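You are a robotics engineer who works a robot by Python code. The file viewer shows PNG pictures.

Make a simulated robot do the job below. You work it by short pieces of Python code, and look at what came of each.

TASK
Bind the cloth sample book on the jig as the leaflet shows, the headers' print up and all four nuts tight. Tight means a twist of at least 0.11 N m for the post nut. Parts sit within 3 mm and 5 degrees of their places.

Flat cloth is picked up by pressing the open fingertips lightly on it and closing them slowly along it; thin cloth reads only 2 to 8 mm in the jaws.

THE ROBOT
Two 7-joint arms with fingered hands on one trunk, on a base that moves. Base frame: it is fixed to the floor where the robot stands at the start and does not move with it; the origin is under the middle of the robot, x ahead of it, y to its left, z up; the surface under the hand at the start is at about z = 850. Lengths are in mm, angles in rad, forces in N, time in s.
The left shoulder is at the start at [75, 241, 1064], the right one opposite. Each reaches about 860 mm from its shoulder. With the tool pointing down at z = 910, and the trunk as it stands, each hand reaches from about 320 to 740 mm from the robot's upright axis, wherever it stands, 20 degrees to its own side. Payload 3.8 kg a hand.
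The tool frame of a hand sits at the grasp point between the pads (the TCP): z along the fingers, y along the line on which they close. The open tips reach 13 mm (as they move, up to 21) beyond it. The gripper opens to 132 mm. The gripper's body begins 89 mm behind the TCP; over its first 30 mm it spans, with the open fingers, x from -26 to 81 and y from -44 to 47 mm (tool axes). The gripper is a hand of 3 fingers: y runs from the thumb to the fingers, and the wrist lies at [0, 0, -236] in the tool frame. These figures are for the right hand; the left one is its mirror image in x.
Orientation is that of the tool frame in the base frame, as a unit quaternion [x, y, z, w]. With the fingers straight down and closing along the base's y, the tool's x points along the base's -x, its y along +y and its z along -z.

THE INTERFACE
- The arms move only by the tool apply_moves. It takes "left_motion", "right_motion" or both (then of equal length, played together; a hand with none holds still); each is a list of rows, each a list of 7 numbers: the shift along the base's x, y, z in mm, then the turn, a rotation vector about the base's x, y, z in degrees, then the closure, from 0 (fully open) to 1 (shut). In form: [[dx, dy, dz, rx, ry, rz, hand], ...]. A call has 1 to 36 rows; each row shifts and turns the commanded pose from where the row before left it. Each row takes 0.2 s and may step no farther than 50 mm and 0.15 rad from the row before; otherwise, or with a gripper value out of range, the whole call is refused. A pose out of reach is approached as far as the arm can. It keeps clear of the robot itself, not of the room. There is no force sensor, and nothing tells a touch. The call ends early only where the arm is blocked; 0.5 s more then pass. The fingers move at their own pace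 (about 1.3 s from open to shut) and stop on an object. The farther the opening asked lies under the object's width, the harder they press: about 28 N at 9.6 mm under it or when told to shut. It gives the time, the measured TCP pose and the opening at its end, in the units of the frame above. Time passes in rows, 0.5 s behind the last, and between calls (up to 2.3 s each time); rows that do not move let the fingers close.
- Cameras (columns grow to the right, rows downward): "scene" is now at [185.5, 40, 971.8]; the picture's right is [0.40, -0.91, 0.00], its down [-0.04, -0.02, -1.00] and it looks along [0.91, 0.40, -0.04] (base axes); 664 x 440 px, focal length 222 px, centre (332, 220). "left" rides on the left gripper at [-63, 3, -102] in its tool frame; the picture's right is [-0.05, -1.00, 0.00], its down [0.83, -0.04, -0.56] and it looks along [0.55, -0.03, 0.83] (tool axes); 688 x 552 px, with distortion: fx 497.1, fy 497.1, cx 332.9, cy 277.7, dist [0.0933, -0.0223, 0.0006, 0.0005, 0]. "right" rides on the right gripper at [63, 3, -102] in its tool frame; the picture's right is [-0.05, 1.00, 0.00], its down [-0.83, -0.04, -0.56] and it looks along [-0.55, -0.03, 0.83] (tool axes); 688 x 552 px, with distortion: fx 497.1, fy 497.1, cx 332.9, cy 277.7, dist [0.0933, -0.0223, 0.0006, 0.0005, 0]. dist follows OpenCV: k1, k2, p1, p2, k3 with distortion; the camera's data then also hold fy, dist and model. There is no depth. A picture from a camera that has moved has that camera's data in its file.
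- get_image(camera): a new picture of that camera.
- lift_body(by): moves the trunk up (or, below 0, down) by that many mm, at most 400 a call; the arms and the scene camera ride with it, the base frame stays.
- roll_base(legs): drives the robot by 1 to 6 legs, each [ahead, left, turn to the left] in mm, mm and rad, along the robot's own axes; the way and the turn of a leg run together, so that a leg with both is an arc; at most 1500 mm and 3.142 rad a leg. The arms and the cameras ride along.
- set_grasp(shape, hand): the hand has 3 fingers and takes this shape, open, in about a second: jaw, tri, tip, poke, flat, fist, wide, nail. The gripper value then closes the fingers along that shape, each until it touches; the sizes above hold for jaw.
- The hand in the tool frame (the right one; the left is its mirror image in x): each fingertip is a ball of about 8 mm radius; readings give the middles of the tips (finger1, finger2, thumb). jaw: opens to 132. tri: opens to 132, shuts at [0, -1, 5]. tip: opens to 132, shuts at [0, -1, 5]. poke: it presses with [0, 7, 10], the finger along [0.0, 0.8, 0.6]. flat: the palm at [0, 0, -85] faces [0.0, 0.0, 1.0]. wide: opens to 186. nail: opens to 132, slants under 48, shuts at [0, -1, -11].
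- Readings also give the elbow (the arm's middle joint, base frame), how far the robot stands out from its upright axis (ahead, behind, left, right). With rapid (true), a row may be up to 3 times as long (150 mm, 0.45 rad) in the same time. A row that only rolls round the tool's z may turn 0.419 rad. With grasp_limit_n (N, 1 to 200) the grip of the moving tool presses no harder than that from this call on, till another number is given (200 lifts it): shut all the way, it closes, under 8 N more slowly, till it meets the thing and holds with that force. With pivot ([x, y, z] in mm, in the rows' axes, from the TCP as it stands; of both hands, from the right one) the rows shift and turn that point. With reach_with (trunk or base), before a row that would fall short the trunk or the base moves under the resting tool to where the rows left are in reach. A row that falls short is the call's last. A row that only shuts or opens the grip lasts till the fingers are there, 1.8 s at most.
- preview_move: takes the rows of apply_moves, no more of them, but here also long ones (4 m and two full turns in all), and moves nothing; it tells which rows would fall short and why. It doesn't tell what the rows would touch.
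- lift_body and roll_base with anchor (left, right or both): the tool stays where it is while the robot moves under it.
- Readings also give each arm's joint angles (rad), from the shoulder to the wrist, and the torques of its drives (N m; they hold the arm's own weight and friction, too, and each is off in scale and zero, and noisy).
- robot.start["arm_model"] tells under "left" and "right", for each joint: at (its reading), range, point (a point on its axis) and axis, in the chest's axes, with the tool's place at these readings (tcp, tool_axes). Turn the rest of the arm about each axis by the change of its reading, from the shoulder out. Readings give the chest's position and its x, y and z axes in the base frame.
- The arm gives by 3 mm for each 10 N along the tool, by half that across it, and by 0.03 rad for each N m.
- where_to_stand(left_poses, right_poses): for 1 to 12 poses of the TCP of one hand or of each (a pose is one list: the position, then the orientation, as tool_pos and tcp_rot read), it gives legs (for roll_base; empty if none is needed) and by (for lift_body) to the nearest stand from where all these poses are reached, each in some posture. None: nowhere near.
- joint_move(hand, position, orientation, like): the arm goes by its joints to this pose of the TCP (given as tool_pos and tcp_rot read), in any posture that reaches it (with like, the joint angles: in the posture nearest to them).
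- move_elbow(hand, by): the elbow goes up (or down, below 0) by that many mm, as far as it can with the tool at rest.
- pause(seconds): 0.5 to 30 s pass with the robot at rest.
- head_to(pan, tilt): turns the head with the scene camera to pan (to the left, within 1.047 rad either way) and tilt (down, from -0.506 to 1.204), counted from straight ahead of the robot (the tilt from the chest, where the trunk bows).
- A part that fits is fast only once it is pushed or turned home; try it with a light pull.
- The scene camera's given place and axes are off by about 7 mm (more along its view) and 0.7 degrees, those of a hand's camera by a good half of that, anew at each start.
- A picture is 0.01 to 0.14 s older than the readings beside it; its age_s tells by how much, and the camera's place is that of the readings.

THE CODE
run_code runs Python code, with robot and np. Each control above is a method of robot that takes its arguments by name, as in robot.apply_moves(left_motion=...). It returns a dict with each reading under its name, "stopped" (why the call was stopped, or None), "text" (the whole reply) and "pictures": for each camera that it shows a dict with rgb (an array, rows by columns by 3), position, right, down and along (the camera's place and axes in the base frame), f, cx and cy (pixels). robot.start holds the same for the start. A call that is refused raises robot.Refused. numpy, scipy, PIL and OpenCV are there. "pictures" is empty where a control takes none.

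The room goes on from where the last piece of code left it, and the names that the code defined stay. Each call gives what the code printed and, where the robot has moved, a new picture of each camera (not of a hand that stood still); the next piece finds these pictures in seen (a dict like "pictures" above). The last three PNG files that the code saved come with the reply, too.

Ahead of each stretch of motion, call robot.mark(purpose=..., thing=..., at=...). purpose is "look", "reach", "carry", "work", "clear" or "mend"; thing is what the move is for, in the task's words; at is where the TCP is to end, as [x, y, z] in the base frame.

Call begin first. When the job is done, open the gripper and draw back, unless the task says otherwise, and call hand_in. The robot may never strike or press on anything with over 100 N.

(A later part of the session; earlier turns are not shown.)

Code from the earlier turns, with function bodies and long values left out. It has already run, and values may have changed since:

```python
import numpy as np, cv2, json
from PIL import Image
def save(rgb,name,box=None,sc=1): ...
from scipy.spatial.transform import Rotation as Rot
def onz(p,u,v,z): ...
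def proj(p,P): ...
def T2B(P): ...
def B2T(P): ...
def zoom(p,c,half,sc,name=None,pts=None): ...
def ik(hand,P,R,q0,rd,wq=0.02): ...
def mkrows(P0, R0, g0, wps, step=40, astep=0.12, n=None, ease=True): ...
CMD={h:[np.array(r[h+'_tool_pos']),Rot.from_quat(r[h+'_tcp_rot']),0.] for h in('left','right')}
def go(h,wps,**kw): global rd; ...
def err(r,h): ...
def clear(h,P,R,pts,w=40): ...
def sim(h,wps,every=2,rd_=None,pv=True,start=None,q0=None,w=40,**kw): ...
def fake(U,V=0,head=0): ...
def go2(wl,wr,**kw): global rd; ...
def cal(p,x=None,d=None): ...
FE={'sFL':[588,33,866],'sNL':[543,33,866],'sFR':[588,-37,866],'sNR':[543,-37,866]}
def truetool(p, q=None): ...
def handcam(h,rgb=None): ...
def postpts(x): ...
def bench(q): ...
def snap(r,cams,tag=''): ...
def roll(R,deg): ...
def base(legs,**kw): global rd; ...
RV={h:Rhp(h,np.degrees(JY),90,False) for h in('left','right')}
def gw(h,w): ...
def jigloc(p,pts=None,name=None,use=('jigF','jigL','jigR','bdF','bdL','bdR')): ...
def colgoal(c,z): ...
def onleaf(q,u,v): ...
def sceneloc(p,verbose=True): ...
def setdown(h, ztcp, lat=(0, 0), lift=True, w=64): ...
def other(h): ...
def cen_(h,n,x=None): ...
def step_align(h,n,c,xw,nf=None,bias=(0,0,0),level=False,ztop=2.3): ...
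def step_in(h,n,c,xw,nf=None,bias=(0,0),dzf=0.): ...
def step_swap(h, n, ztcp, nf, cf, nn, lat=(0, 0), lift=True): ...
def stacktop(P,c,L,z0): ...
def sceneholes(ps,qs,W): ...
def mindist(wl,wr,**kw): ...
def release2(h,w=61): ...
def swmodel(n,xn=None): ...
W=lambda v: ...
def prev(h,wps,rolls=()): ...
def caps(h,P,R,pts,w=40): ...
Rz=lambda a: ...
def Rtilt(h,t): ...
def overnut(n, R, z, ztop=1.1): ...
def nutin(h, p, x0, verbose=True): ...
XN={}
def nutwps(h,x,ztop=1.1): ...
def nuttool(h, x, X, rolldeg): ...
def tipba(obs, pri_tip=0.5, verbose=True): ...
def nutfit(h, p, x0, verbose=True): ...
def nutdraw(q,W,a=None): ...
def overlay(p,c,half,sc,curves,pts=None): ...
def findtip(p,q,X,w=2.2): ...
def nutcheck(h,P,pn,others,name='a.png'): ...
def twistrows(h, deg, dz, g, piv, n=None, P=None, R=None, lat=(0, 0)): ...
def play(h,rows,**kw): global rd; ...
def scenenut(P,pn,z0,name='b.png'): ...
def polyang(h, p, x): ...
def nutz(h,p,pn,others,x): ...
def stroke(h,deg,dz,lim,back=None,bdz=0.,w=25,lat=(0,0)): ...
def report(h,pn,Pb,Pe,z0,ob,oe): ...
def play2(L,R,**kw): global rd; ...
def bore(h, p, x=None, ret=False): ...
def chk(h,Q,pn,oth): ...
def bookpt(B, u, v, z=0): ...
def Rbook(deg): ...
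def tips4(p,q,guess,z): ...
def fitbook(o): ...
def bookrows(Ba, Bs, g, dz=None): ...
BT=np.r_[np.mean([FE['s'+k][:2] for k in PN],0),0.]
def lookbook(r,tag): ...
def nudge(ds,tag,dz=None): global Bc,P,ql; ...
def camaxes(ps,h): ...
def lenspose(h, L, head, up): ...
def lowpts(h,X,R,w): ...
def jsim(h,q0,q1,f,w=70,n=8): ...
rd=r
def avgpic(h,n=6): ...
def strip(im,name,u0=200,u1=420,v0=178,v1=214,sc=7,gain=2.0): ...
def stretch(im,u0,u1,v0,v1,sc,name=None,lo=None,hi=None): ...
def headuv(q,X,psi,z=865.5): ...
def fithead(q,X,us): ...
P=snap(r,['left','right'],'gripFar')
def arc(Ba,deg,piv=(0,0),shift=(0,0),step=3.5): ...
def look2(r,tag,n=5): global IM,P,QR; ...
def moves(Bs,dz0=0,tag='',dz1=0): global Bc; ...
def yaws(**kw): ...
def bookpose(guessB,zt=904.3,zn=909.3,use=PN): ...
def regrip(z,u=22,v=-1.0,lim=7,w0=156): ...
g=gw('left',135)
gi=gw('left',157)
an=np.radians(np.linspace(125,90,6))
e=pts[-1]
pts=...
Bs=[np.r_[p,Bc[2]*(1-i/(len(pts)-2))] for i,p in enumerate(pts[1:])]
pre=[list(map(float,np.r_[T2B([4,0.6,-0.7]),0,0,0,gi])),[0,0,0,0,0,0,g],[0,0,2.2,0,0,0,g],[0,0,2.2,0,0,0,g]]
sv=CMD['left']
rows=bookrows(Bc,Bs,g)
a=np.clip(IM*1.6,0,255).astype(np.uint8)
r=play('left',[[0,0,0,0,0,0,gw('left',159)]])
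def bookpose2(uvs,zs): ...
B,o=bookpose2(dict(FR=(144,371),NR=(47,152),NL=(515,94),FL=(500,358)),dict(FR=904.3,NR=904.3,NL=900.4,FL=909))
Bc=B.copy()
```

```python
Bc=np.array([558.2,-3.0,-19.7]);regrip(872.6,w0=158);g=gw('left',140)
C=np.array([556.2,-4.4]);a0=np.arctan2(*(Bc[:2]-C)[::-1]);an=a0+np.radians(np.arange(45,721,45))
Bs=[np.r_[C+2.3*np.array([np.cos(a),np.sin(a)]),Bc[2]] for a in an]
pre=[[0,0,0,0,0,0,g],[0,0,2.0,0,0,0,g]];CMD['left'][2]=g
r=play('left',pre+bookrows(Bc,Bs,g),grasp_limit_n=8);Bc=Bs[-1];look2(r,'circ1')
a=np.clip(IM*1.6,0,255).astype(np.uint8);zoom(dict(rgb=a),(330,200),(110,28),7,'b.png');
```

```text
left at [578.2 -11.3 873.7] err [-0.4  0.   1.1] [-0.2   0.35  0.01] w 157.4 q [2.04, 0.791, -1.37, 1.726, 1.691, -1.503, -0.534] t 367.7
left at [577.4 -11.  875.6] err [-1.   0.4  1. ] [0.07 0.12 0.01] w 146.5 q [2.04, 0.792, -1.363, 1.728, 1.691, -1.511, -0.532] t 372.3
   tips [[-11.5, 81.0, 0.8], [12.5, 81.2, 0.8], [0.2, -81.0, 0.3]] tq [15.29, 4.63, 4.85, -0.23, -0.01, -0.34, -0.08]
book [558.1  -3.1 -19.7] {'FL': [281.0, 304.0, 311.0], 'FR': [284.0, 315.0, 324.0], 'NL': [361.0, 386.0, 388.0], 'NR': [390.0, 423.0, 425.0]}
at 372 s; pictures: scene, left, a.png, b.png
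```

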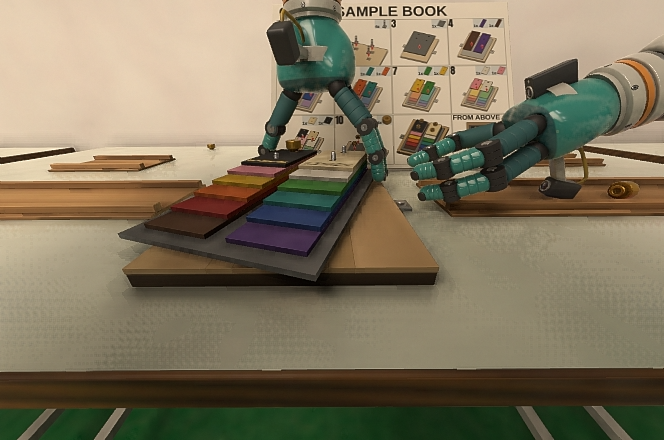

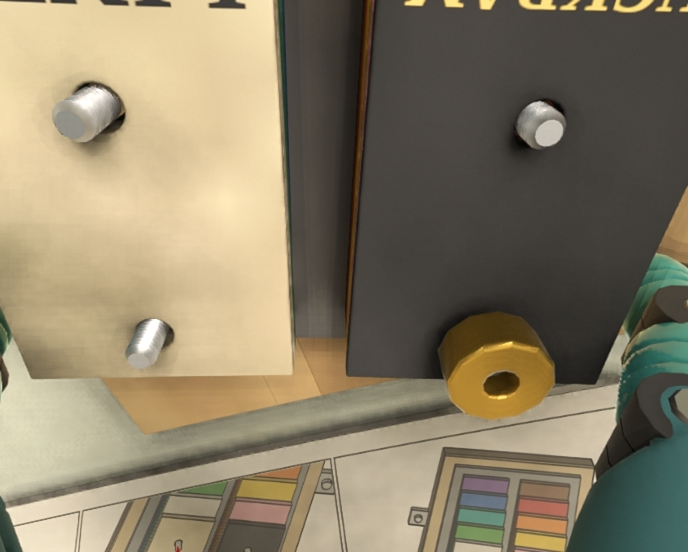

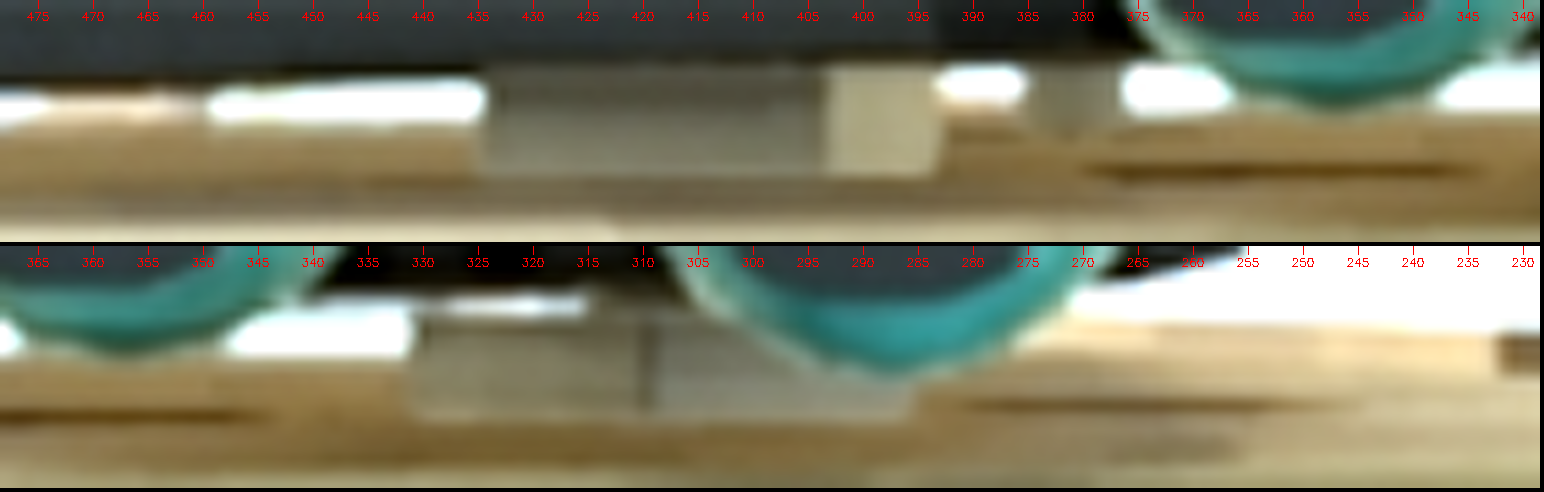

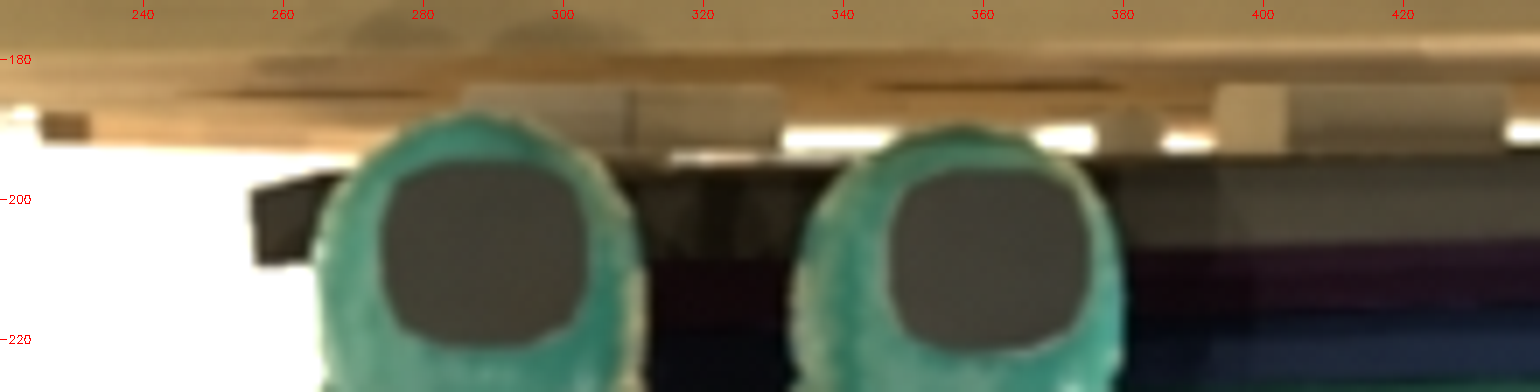

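```python
yaws(FR=(285.5,309.6,331),NR=(393,403.3,434.5))
B,o=bookpose2(dict(FR=(140,361),NR=(68,125),NL=(549,133),FL=(500,384)),dict(FR=904.3,NR=904.3,NL=900.4,FL=909));Bc=B.copy()
PP=np.array([6.,-0.5,0]);Rp=Rot.from_rotvec([0,0,np.radians(0)])*RV['left']
Xp=np.r_[o['FR'][:2],921.]-B2T(Rp.apply(PP));X0=B2T(CMD['left'][0])
robot.mark(purpose='mend',thing='far right post: turn its head square by its tip',at=[float(v) for v in T2B(Xp-[0,0,10.5])])
wl=[(X0+[0,0,3],None,gw('left',162),6),(X0+[0,0,30],None,None,25),(np.r_[(X0[:2]+Xp[:2])/2,940],Rbook(-10),gw('left',120),20),(np.r_[Xp[:2],940],Rp,gw('left',30),6),(Xp,None,gw('left',15),10)]
rows,_,_,_=sim('left',wl,4)
```

```text
FR (np.float64(26.3), np.float64(0.62), array([0. , 0. , 0. , 0.1]))
NR (np.float64(-24.5), np.float64(0.3), array([ 0.1,  0.1, -0.2,  0. ]))
loc left 0 pts 2 lines d [-0.29 -0.61  0.07  0.02 -0.02  0.  ] res [ 0.  -0.1 -0.3  0.3]
[('jigF', 33), ('jigR', 10)]
TCP [577.67 -11.62 874.88] cmd [578.46 -11.44 874.6 ]
FR [567.48 -44.07 904.3 ]
NR [524.29 -30.6  904.3 ]
NL [546.99  35.8  900.4 ]
FL [589.04  21.4  909.  ]
book [556.95  -4.37 -18.26] target [568.65   0.76] res [-0.2 -0.6  0.2  0.2 -0.4  0.2  0.4  0.3]
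0 [578. -11. 875.] [ 2.04  0.79 -1.36  1.73  1.69 -1.51 -0.53] 0.0 0.0 elb [ 496.  278. 1123.] wr [ 579.   -9. 1111.] [(51, 'fing-table'), (52, 'fing-table')]
4 [571. -26. 939.] [ 2.15  0.78 -1.32  1.69  1.79 -1.59 -0.37] 0.0 0.0 elb [ 493.  265. 1159.] wr [ 571.  -24. 1175.] [(101, 'tip-leaf'), (101, 'tip-leaf')]
8 [561. -45. 938.] [ 2.18  0.73 -1.33  1.68  1.8  -1.59 -0.13] 0.0 0.0 elb [ 496.  247. 1163.] wr [ 562.  -45. 1175.] [(103, 'tip-leaf'), (113, 'tip-leaf')]
10 [561. -45. 921.] [ 2.16  0.72 -1.35  1.69  1.77 -1.56 -0.12] 0.0 0.0 elb [ 497.  248. 1155.] wr [ 562.  -45. 1157.] [(94, 'tip-leaf'), (98, 'fing-table')]
every row is in reach
left fingertips at the last pose, as now bent (base frame): [[553.0, 103.0, 920.0], [576.0, 112.0, 920.0], [501.0, 257.0, 921.0]]
at 372 s; pictures: scene, b.png
```

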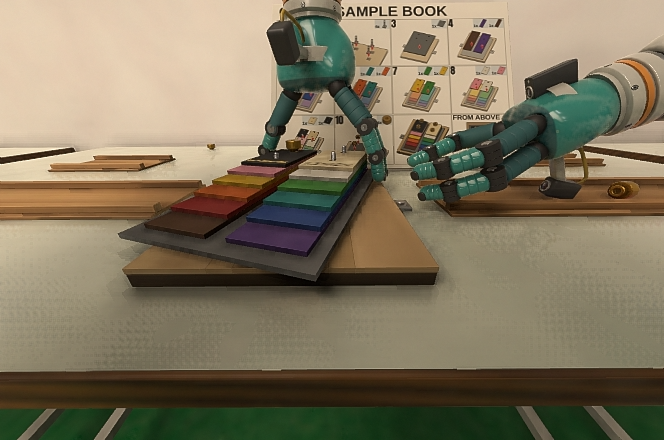

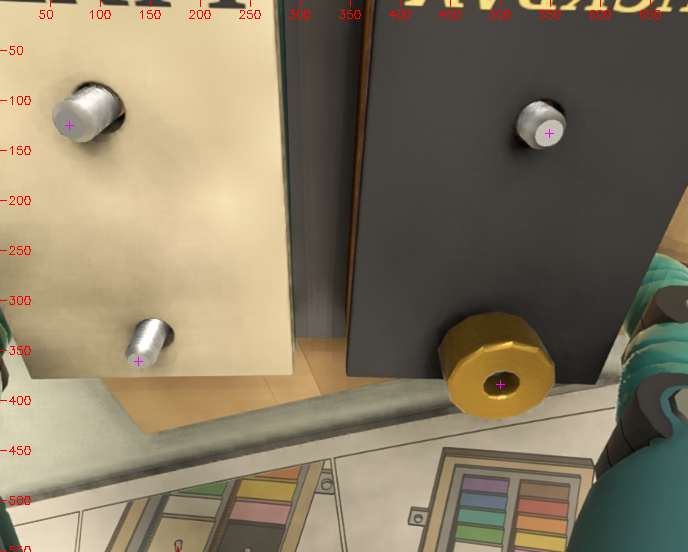

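```python
g0=gw('left',160);sv=CMD['left'];CMD['left']=[sv[0],sv[1],g0]
wl=[(X0+[0,0,30],None,None,25),(np.r_[(X0[:2]+Xp[:2])/2,940],Rbook(-10),gw('left',110),20),(np.r_[Xp[:2],940],Rp,gw('left',30),5),(Xp,None,gw('left',16),9)]
rows,Pe_,Re_=mkrows(*CMD['left'],wl);CMD['left']=sv
r=play('left',[[0,0,0,0,0,0,g0]]+rows);look2(r,'overFRtip',3)
def tipin(k,X,z):
    pl=P['left'];ql=jigloc(pl,None,None,('jigF','jigL','jigR'));f=findtip(pl,ql,np.r_[X[:2],z],3);Xt=onz(bench(ql),*f[0],z);T,Rt=truetool(pl,ql)
    x=Rt.inv().apply(T2B(Xt)-T);print(k,Xt.round(2),'in tool',x.round(2),'TCP',B2T(T).round(2),'cmd',B2T(CMD['left'][0]).round(2));zoom(pl,f[0],70,5,'b.png',[f[0]]);return x,Xt
x,Xt=tipin('FR',o['FR'],904.3)
```

```text
left at [560.4 -45.4 920.6] err [-1.1 -0.8 -0.4] [-0.2   0.16 -0.28] w 25.2 q [2.154, 0.726, -1.347, 1.696, 1.777, -1.56, -0.129] t 375.8
   tips [[-11.9, 17.3, 6.1], [12.8, 17.7, 5.8], [-0.8, -26.4, 3.7]] tq [15.17, 3.32, 4.52, -0.63, -0.13, 0.06, 0.03]
book [557.   -4.4 -18.3] {'FL': [283.0, 307.0, 314.0], 'FR': [283.0, 315.0, 323.0], 'NL': [365.0, 389.0, 392.0], 'NR': [391.0, 424.0, 426.0]}
loc left 0 pts 3 lines d [ 0.4  -0.17  0.13  0.01  0.01 -0.1 ] res [ 0.4 -0.4 -0.   0.  -0.  -0. ]
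[('jigF', 29), ('jigL', 12), ('jigR', 22)]
FR [566.98 -43.77 904.3 ] in tool [ 5.55 -0.66 16.33] TCP [561.46 -44.32 920.64] cmd [561.48 -44.54 921.  ]
at 376 s; pictures: scene, left, a.png, b.png
```

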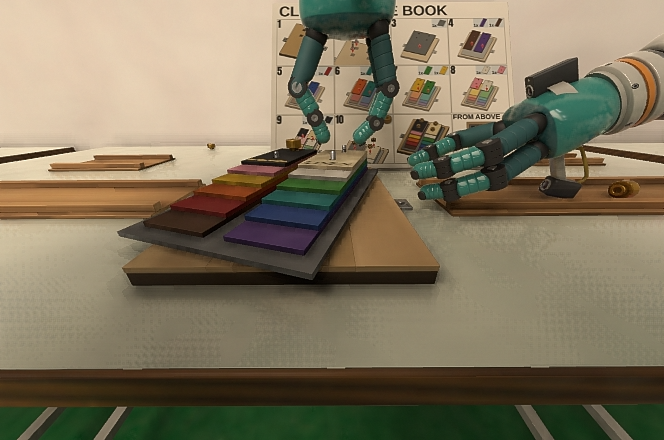

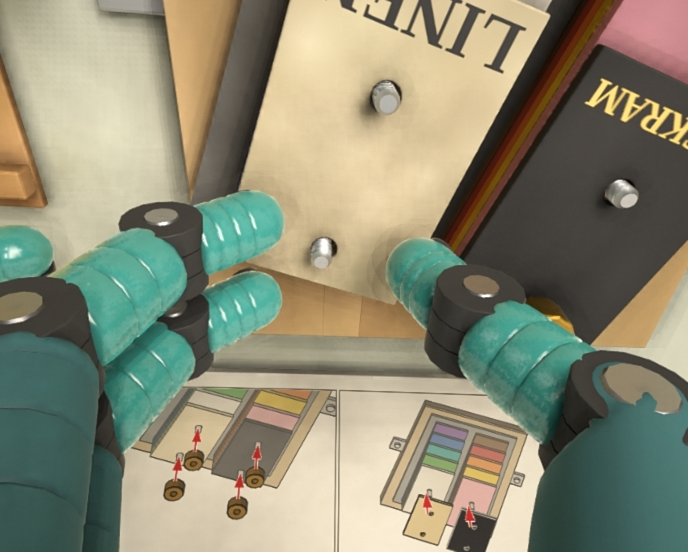

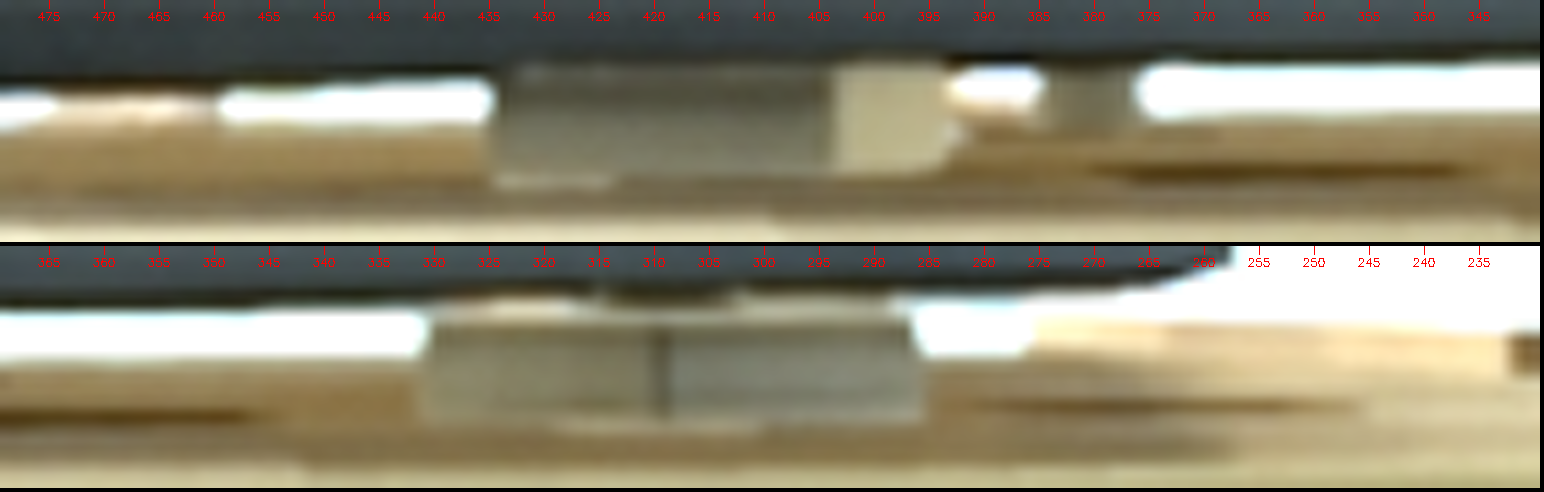

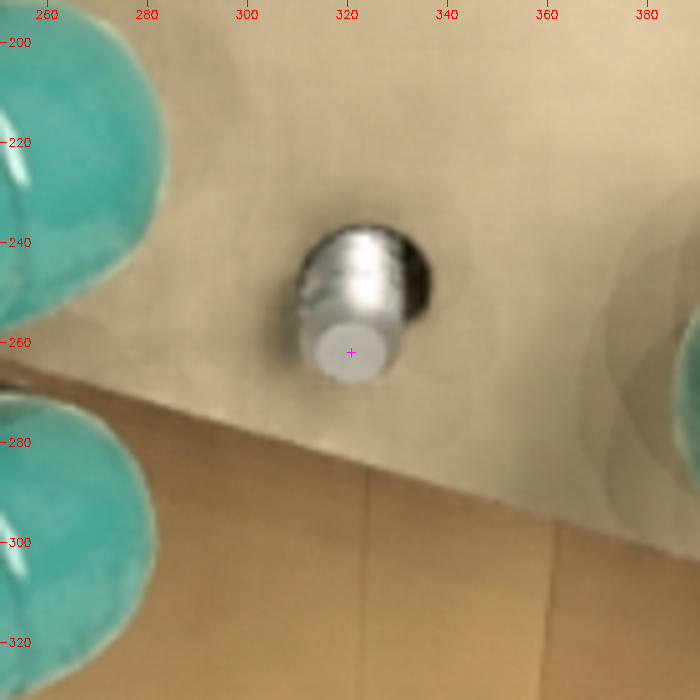

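```python
g=gw('left',16)
rows=[list(map(float,np.r_[T2B([-0.2,0,-6]),0,0,0,g])),list(map(float,np.r_[T2B([-0.1,0,-4.2]),0,0,0,g]))]
r=play('left',rows);P=snap(r,['left','right'],'atFRtip');x,Xt=tipin('FR',Xt,904.3)
save(P['right']['rgb'][::-1,::-1],'a.png',(290,220,470,340),7)
```

```text
left at [561.1 -43.7 912. ] err [-0.1  0.8  1.2] [-0.2   0.16 -0.28] w 15.5 q [2.138, 0.723, -1.354, 1.705, 1.759, -1.548, -0.124] t 376.8
   tips [[-11.5, 15.1, 4.5], [12.2, 14.0, 4.7], [-0.1, -17.5, 2.9]] tq [15.34, 3.92, 4.83, -0.38, 0.0, 0.07, -0.01]
loc left 0 pts 3 lines d [-0.12 -0.66  0.27  0.04 -0.01 -0.01] res [ 0.1 -0.2 -0.  -0.   0.  -0.1]
[('jigF', 21), ('jigL', 6), ('jigR', 21)]
FR [567.18 -44.27 904.3 ] in tool [ 6.42 -0.27  6.63] TCP [560.77 -44.46 910.95] cmd [561.18 -44.54 910.8 ]
at 378 s; pictures: scene, left, b.png, a.png
```

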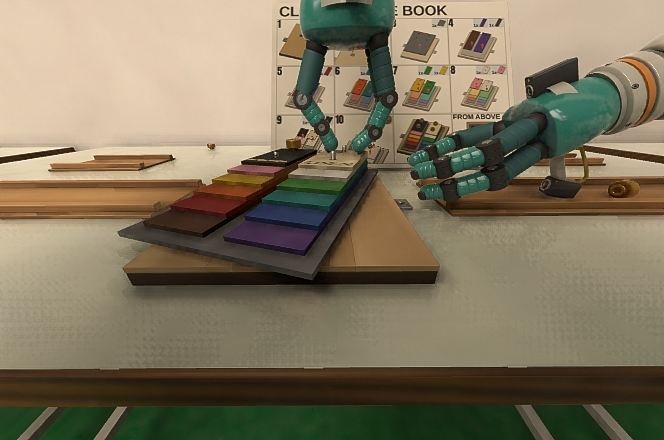

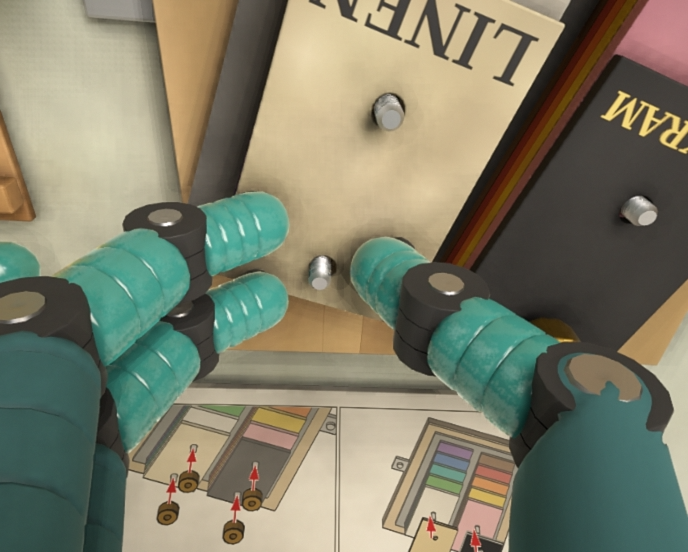

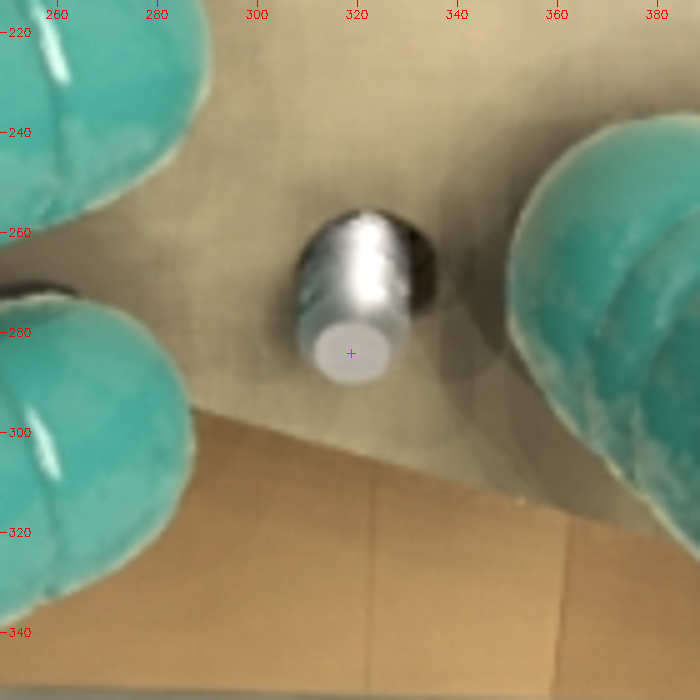

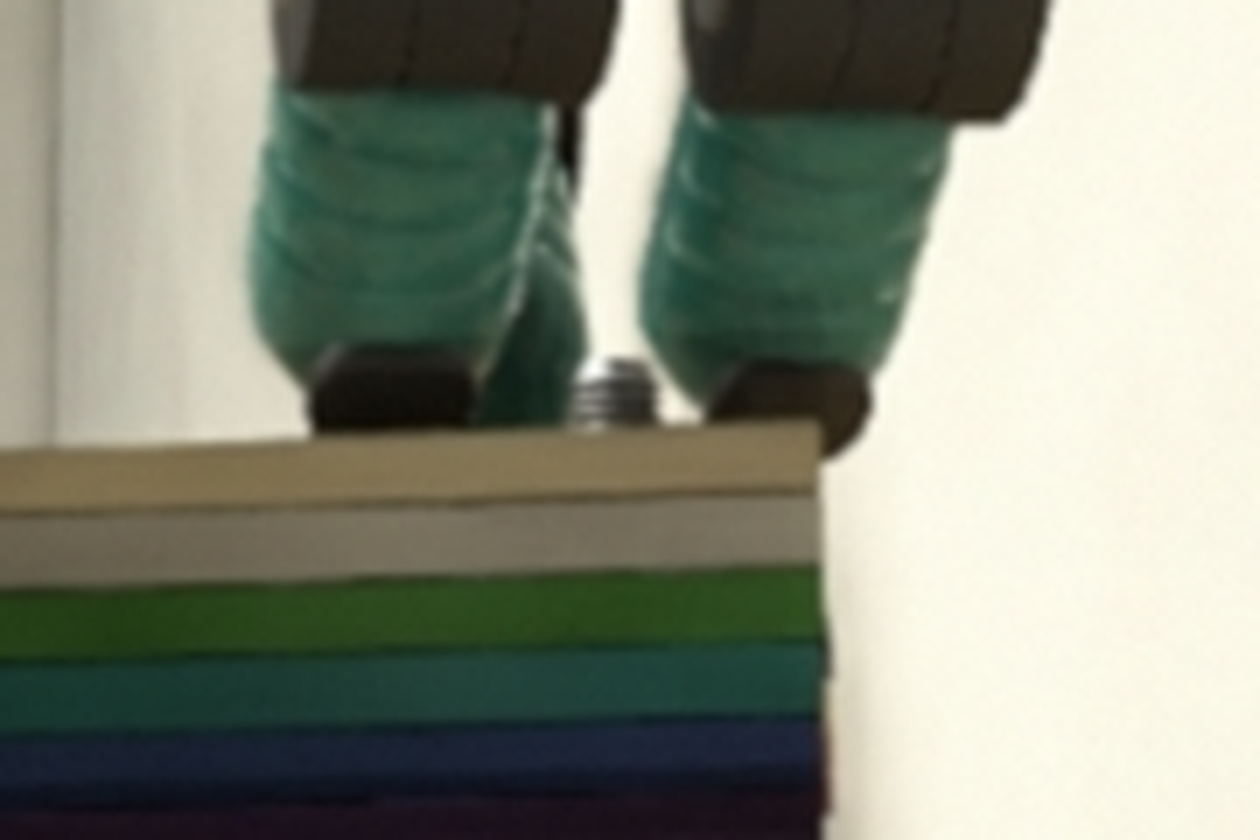

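```python
PP=np.array([6.1,-0.4,5.]);rows,_,_=twistrows('left',46,0.3,1,PP,n=4)
r=play('left',[list(map(float,np.r_[T2B([0.2,0,-1.0]),0,0,0,gw('left',8)])),[0,0,0,0,0,0,1]]+rows,grasp_limit_n=6);look2(r,'pinch1')
zoom(P['left'],(320,270),110,4,'b.png');
```

```text
left at [562.3 -38.4 910.9] err [-0.6  1.7  0.8] [ 0.16  0.03 -0.31] w 1.1 q [2.11, 0.724, -1.319, 1.705, 1.738, -1.581, -0.93] t 380.8
   tips [[-12.6, 5.3, 4.9], [12.8, 6.9, 4.9], [0.6, -6.0, 2.6]] tq [15.18, 4.06, 5.04, -0.11, 0.07, 0.05, -0.01]
book [557.   -4.4 -18.3] {'FL': [283.0, 307.0, 314.0], 'FR': [283.0, 315.0, 323.0], 'NL': [365.0, 389.0, 392.0], 'NR': [391.0, 424.0, 426.0]}
at 381 s; pictures: scene, left, a.png, b.png
```

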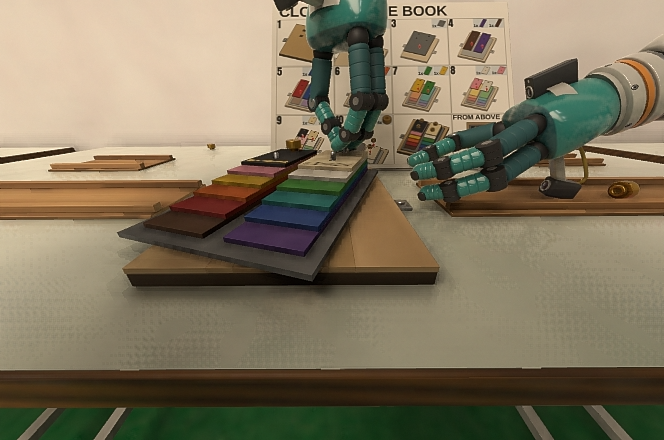

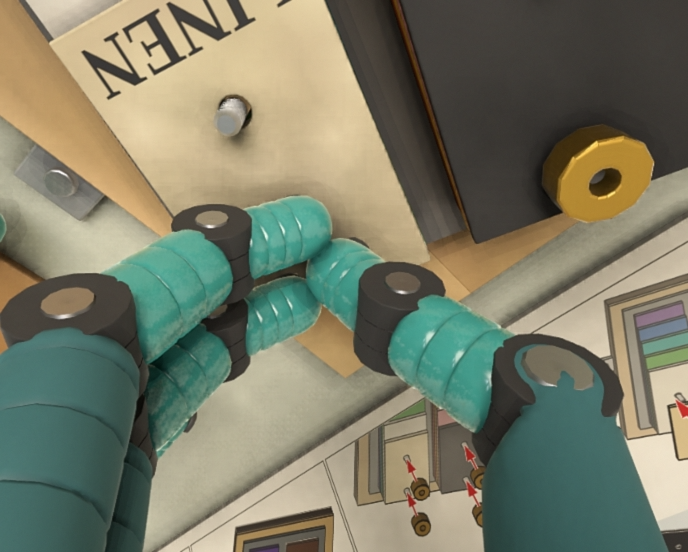

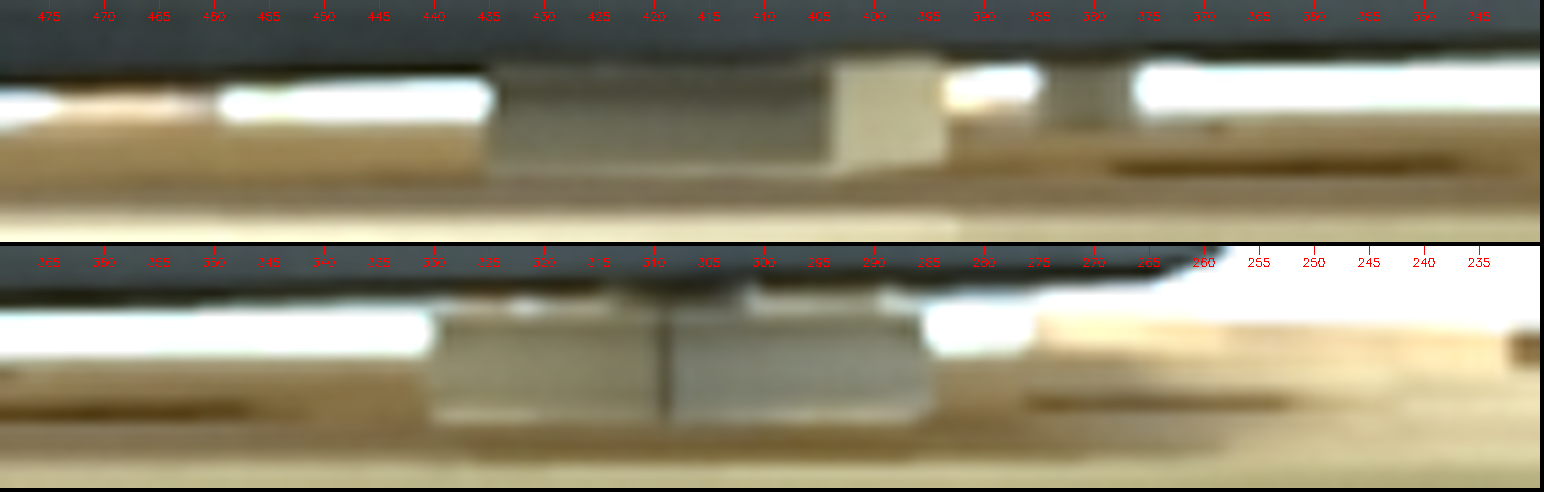

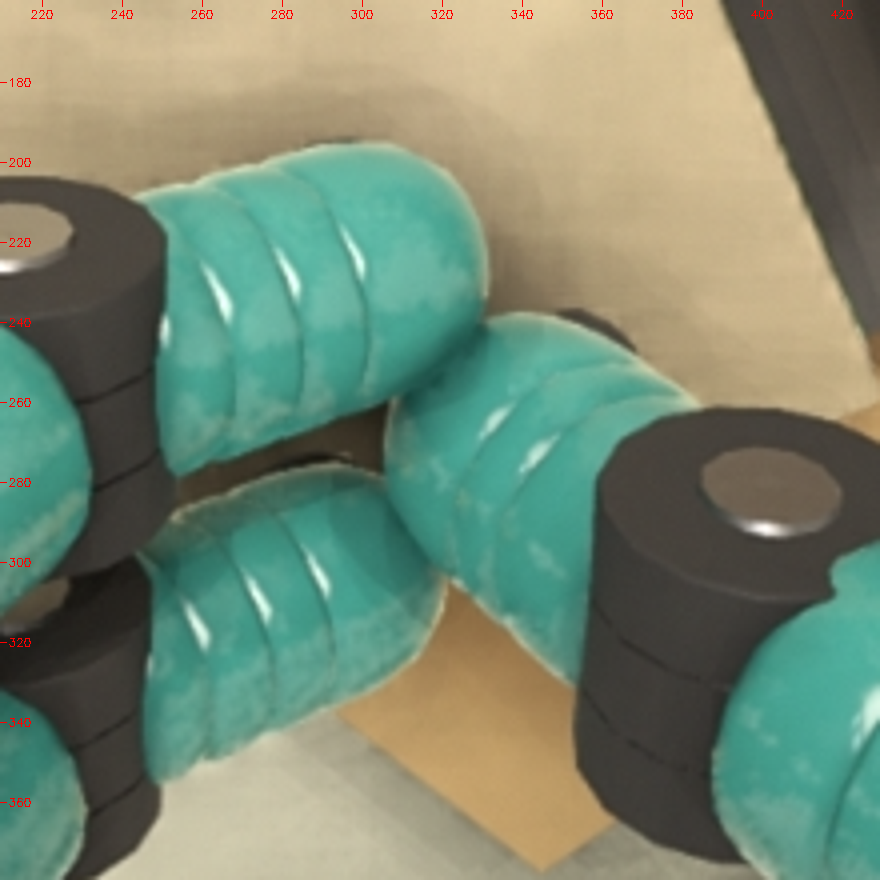

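```python
for U,V in((203,65),(203,40),(200,90)):
    f=fake(U,V);print('stand',U,V)
    q,e,ea,pts=ik('right',CMD['right'][0],CMD['right'][1],np.array(rd['right_joint angles']),f);print(' right look',q.round(2),round(e,1),pts[3].round())
    for t in(0,2,3.5):
        R=Rtilt('left',t);q,e,ea,pts=ik('left',T2B(overnut('nutL2',R,0)),R,np.array([2.0,0.9,-1.3,.8,1.7,-1.6,-.3]),f);print(' left nut',t,q.round(2),round(e,1),round(ea,1),clear('left',T2B(overnut('nutL2',R,0)),R,pts))
    R=RV['left'];q,e,ea,pts=ik('left',T2B([567,-44,915]),R,np.array(rd['left_joint angles']),f);print(' left FR',q.round(2),round(e,1),pts[3].round())
    R=RV['right'];q,e,ea,pts=ik('right',T2B([515,-340,866]),R,np.array([1.9,1.6,-1.2,2.3,1.9,-1.5,-.5]),f);print(' right lost',q.round(2),round(e,1),pts[3].round())
print(rd['robot x, y, heading'],B2T(rd['chest position']))
```

```text
stand 203 65
 right look [ 1.62  2.03 -1.81  2.4   0.04  0.53 -0.62] 0.0 [ 301. -483. 1168.]
 left nut 0 [ 2.01  0.55 -1.37  0.2   1.64 -1.57 -1.48] 3.1 1.0 [(42, 'fing-table'), (42, 'fing-table')]
 left nut 2 [ 2.    0.61 -1.36  0.33  1.63 -1.55 -1.41] 0.2 0.1 [(41, 'fing-table'), (42, 'fing-table')]
 left nut 3.5 [ 1.98  0.69 -1.35  0.5   1.62 -1.52 -1.32] 0.1 0.0 [(41, 'fing-table'), (42, 'fing-table')]
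 left FR [ 2.26  0.45 -1.37  1.75  1.8  -1.49  0.21] 0.0 [ 601.  253. 1167.]
 right lost [ 1.75  2.17 -1.45  2.38  1.75 -1.26 -0.97] 0.0 [ 263. -476. 1188.]
stand 203 40
 right look [ 1.61  1.98 -1.77  2.45  0.06  0.43 -0.62] 0.0 [ 317. -508. 1163.]
 left nut 0 [ 2.    0.58 -1.37  0.2   1.65 -1.57 -1.52] 3.3 1.1 [(42, 'fing-table'), (42, 'fing-table')]
 left nut 2 [ 1.99  0.63 -1.36  0.3   1.63 -1.55 -1.47] 0.3 0.1 [(41, 'fing-table'), (42, 'fing-table')]
 left nut 3.5 [ 1.97  0.72 -1.35  0.48  1.63 -1.52 -1.37] 0.1 0.0 [(41, 'fing-table'), (42, 'fing-table')]
 left FR [ 2.24  0.53 -1.37  1.83  1.8  -1.49  0.21] 0.0 [ 603.  252. 1169.]
 right lost [ 1.75  2.12 -1.42  2.43  1.74 -1.27 -0.86] 0.0 [ 278. -503. 1185.]
stand 200 90
 right look [ 1.62  2.07 -1.82  2.33  0.02  0.63 -0.62] 0.0 [ 287. -457. 1172.]
 left nut 0 [ 2.02  0.51 -1.38  0.2   1.65 -1.56 -1.44] 4.4 1.5 [(42, 'fing-table'), (42, 'fing-table')]
 left nut 2 [ 2.02  0.52 -1.37  0.22  1.63 -1.54 -1.43] 1.0 0.3 [(41, 'fing-table'), (42, 'fing-table')]
 left nut 3.5 [ 2.    0.61 -1.36  0.42  1.62 -1.52 -1.32] 0.1 0.0 [(41, 'fing-table'), (42, 'fing-table')]
 left FR [ 2.27  0.38 -1.37  1.65  1.8  -1.5   0.18] 0.0 [ 594.  254. 1165.]
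 right lost [ 1.75  2.2  -1.48  2.32  1.76 -1.26 -1.07] 0.0 [ 251. -450. 1189.]
[101.9, 8.0, 0.401] [ 135.19538129  -33.27324569 1079.1       ]
at 381 s; pictures: none, as the robot has not moved
```

```python
Rn=Rtilt('left',3.5);Xn=overnut('nutL2',Rn,0)
robot.mark(purpose='reach',thing='post nut (left, on the table)',at=[float(v) for v in T2B(Xn)])
X0=B2T(CMD['left'][0])
wl=[(X0+[0,0,18],None,None,15),((575,40,960),roll(RV['left'],25),gw('left',15)),((615,160,965),RV['left'],gw('left',26)),((730,212,945),Rn,None)]
wr=[(B2T(CMD['right'][0])+[0,-6,16],None,None)]
_=sim('left',wl,3,pv=False)
r=go2(wl,wr)
r=base([[104,89,0]],anchor='right');err(r,'right');print(r['stopped'])
```

```text
0 [563. -40. 910.] [ 2.11  0.72 -1.32  1.71  1.73 -1.57 -0.93] 0.0 0.0 elb [ 499.  252. 1140.] wr [ 563.  -40. 1146.] [(80, 'tip-leaf'), (87, 'fing-table')]
3 [565. -24. 943.] [ 2.15  0.78 -1.3   1.71  1.79 -1.62 -0.82] 0.0 0.0 elb [ 493.  266. 1159.] wr [ 565.  -23. 1179.] [(98, 'tip-leaf'), (108, 'fing-leaf')]
6 [581.  67. 962.] [ 2.13  1.03 -1.29  1.8   1.83 -1.64 -0.65] 0.0 0.0 elb [ 464.  341. 1169.] wr [ 581.   67. 1198.] [(104, 'tip-leaf'), (108, 'tip-leaf')]
9 [614. 159. 965.] [ 2.09  1.22 -1.31  1.73  1.83 -1.66 -0.58] 0.0 0.0 elb [ 431.  393. 1168.] wr [ 614.  159. 1201.] [(92, 'tip-leaf'), (101, 'fing-leaf')]
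12 [708. 207. 949.] [ 2.06  1.13 -1.35  1.35  1.72 -1.62 -0.89] 0.0 0.0 elb [ 449.  373. 1154.] wr [ 696.  207. 1185.] [(76, 'fing-leaf'), (80, 'tip-leaf')]
13 [730. 212. 945.] [ 2.05  1.08 -1.35  1.23  1.71 -1.61 -0.96] 0.0 0.0 elb [ 458.  361. 1150.] wr [ 716.  212. 1181.] [(78, 'fing-leaf'), (80, 'fing-leaf')]
left at [729.6 211.7 943.2] err [-0.4 -0.3 -1.8] [ 0.06  0.44 -0.03] w 26.5 q [2.063, 1.084, -1.344, 1.229, 1.709, -1.63, -0.958] t 383.7
right at [ 536.8 -140.6  899.3] err [ 0.3 -1.6  0.5] [-0.11  0.14  0.09] w 71.0 q [1.751, 1.642, -1.618, 2.232, -0.168, 0.311, -0.124] t 383.7
left at [833.5 300.4 945.1] err [-0.8 -0.6  0. ] [0.04 0.33 0.25] w 26.5 q [2.063, 1.087, -1.344, 1.236, 1.705, -1.628, -0.953] t 387.3
base [201.8  59.1   0. ] 0.398
right at [ 536.8 -140.1  899. ] err [ 0.3 -1.1  0.2] [-0.11  0.14  0.09] w 71.0 q [1.531, 2.079, -1.632, 2.428, 0.028, 0.545, -0.532] t 387.3
None
at 387 s; pictures: scene, right, left
```

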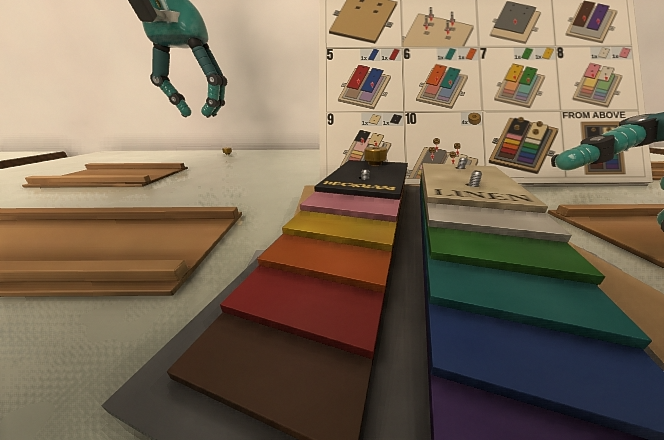

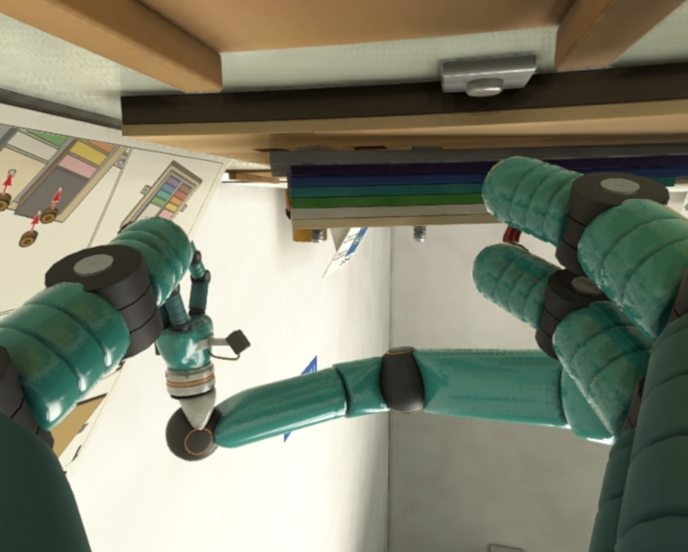

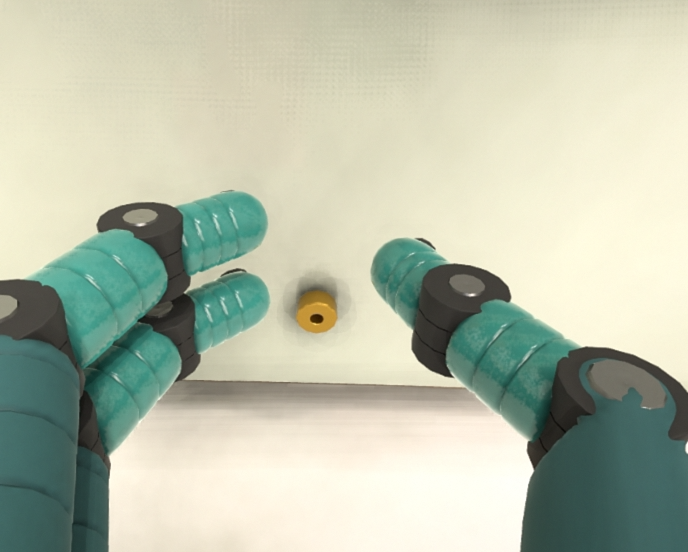

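```python
P=snap(r,['left'],'toNutL2');Xs=onz(bench(cal(P['left'])),317,318.5,863.8);print(Xs.round(1),FE['nutL2'])
X=overnut('nutL2',Rn,20,0.3);r=go('left',[(X+[-25,0,18],None,None,35),(X,None,None,20)])
P=snap(r,['left'],'hovNutL2');pl=P['left']
def nutx0(h,Xn):
    Rt=CMD[h][1];x=Rt.inv().apply(T2B(Xn)-CMD[h][0]);n=Rt.inv().apply([0,0,1]);a=np.cross([0,0,1],n);return np.r_[x,a/np.linalg.norm(a)*np.arccos(n[2])] if np.linalg.norm(a)>1e-6 else np.r_[x,np.pi,0,0]
x0=nutx0('left',FE['nutL2']);x=nutin('left',pl,x0);print(x0.round(2),XN['left'].round(2))
hc=handcam('left');overlay(pl,proj(hc,x[:3])[0],70,5,nutdraw(hc,postpts(x)));Image.fromarray(overlay(pl,proj(hc,x[:3])[0],70,5,nutdraw(hc,postpts(x)))).save('a.png')
```

```text
[919.7 301.  863.8] [919.91213444 301.09234193 863.84594205]
left at [921.1 303.1 882.6] err [ 1.2 -0.3 -1.5] [-0.04  0.47  0.  ] w 26.5 q [2.025, 0.679, -1.353, 0.429, 1.628, -1.564, -1.375] t 388.6
left nut in tool [-1.18  2.02 20.27] r 3.22 e 0.09
[-1.21  2.31 20.26  0.01  3.08 -0.  ] [-0.63  3.03  0.53 -3.14  0.01  0.  ]
at 389 s; pictures: scene, left, a.png
```

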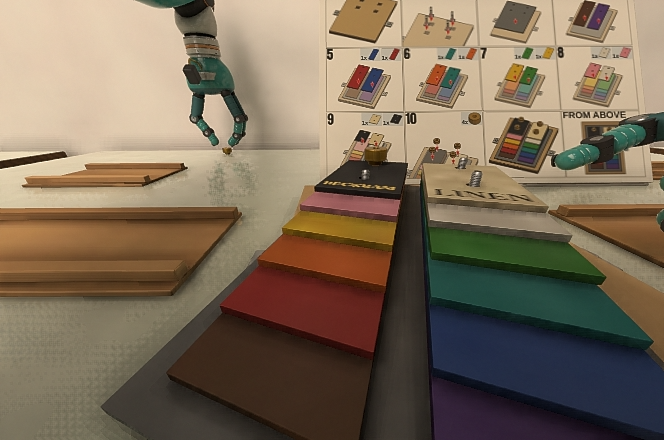

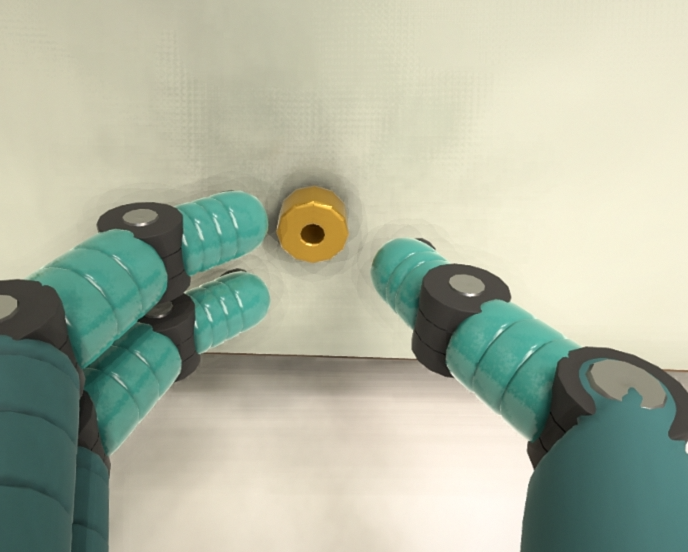

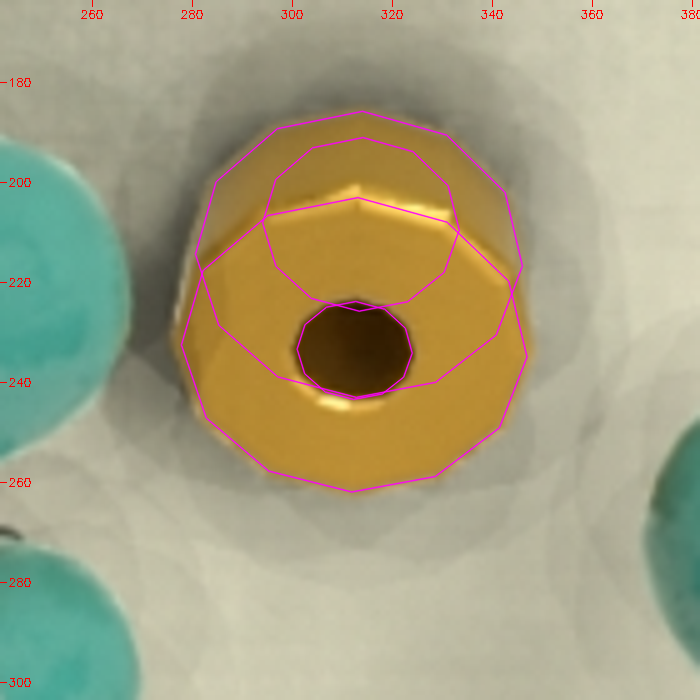

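```python
r=go('left',nutwps('left',x,0.5));P=snap(r,['left'],'atNutL2');x=nutfit('left',P['left'],np.r_[0,2.3,0.3,x[3:]])
print(B2T(CMD['left'][0]),r['left_fingertips'])
```

```text
left shift [  0.03   0.29 -19.8 ]
left at [920.6 302.9 865.2] err [ 0.7 -0.8  0.9] [0.15 0.31 0.14] w 26.6 q [1.991, 0.689, -1.346, 0.469, 1.618, -1.534, -1.354] t 389.9
left nut in tool [-1.03  2.25  0.24] r 3.21 e 0.04
[919.9382979  303.67880967 864.34562211] [[-12.3, 20.0, 4.8], [12.4, 20.2, 5.1], [-0.2, -22.0, 3.6]]
at 390 s; pictures: scene, left
```

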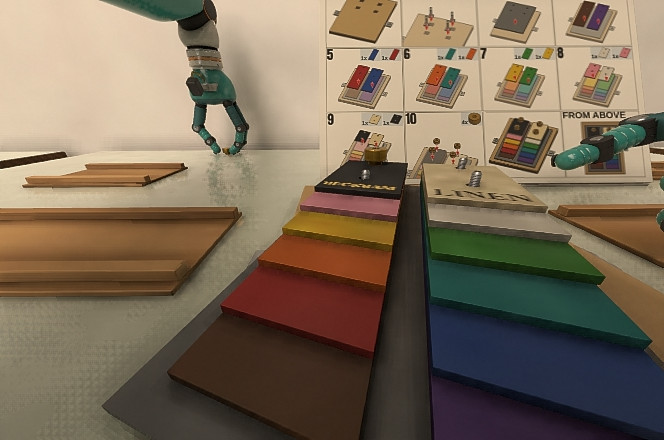

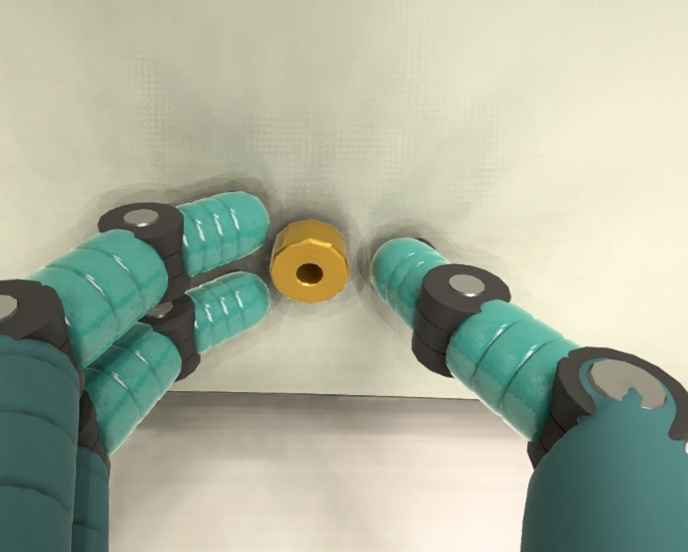

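```python
GN={h:gw(h,6) for h in CMD}
r=play('left',[[0,0,-0.7,0,0,0,CMD['left'][2]],[0,0,0,0,0,0,GN['left']],[0,0,8,0,0,0,GN['left']],[0,0,14,0,0,0,GN['left']]],grasp_limit_n=10)
P=snap(r,['left'],'liftNutL2');pl=P['left'];x=nutfit('left',pl,np.r_[0,2.8,0.5,x[3:]]);print(polyang('left',pl,x));XN['left']=x
Image.fromarray(overlay(pl,proj(hc,x[:3])[0],70,6,nutdraw(hc,postpts(x)))).save('a.png')
```

```text
left at [918.8 302.7 883.9] err [-1.1 -1.  -1.7] [0.15 0.31 0.14] w 16.8 q [2.021, 0.693, -1.337, 0.463, 1.611, -1.567, -1.358] t 391.5
   tips [[-12.5, 12.3, 3.7], [12.0, 12.3, 3.5], [0.7, -12.6, 1.9]] tq [19.5, 4.53, 2.26, -0.49, -0.06, -0.03, -0.02]
left nut in tool [0.49 3.17 0.53] r 3.36 e 0.06
(np.float64(19.0), 154, array([ 9.27, -0.35,  0.42]), np.float64(0.149))
at 392 s; pictures: scene, left, a.png
```

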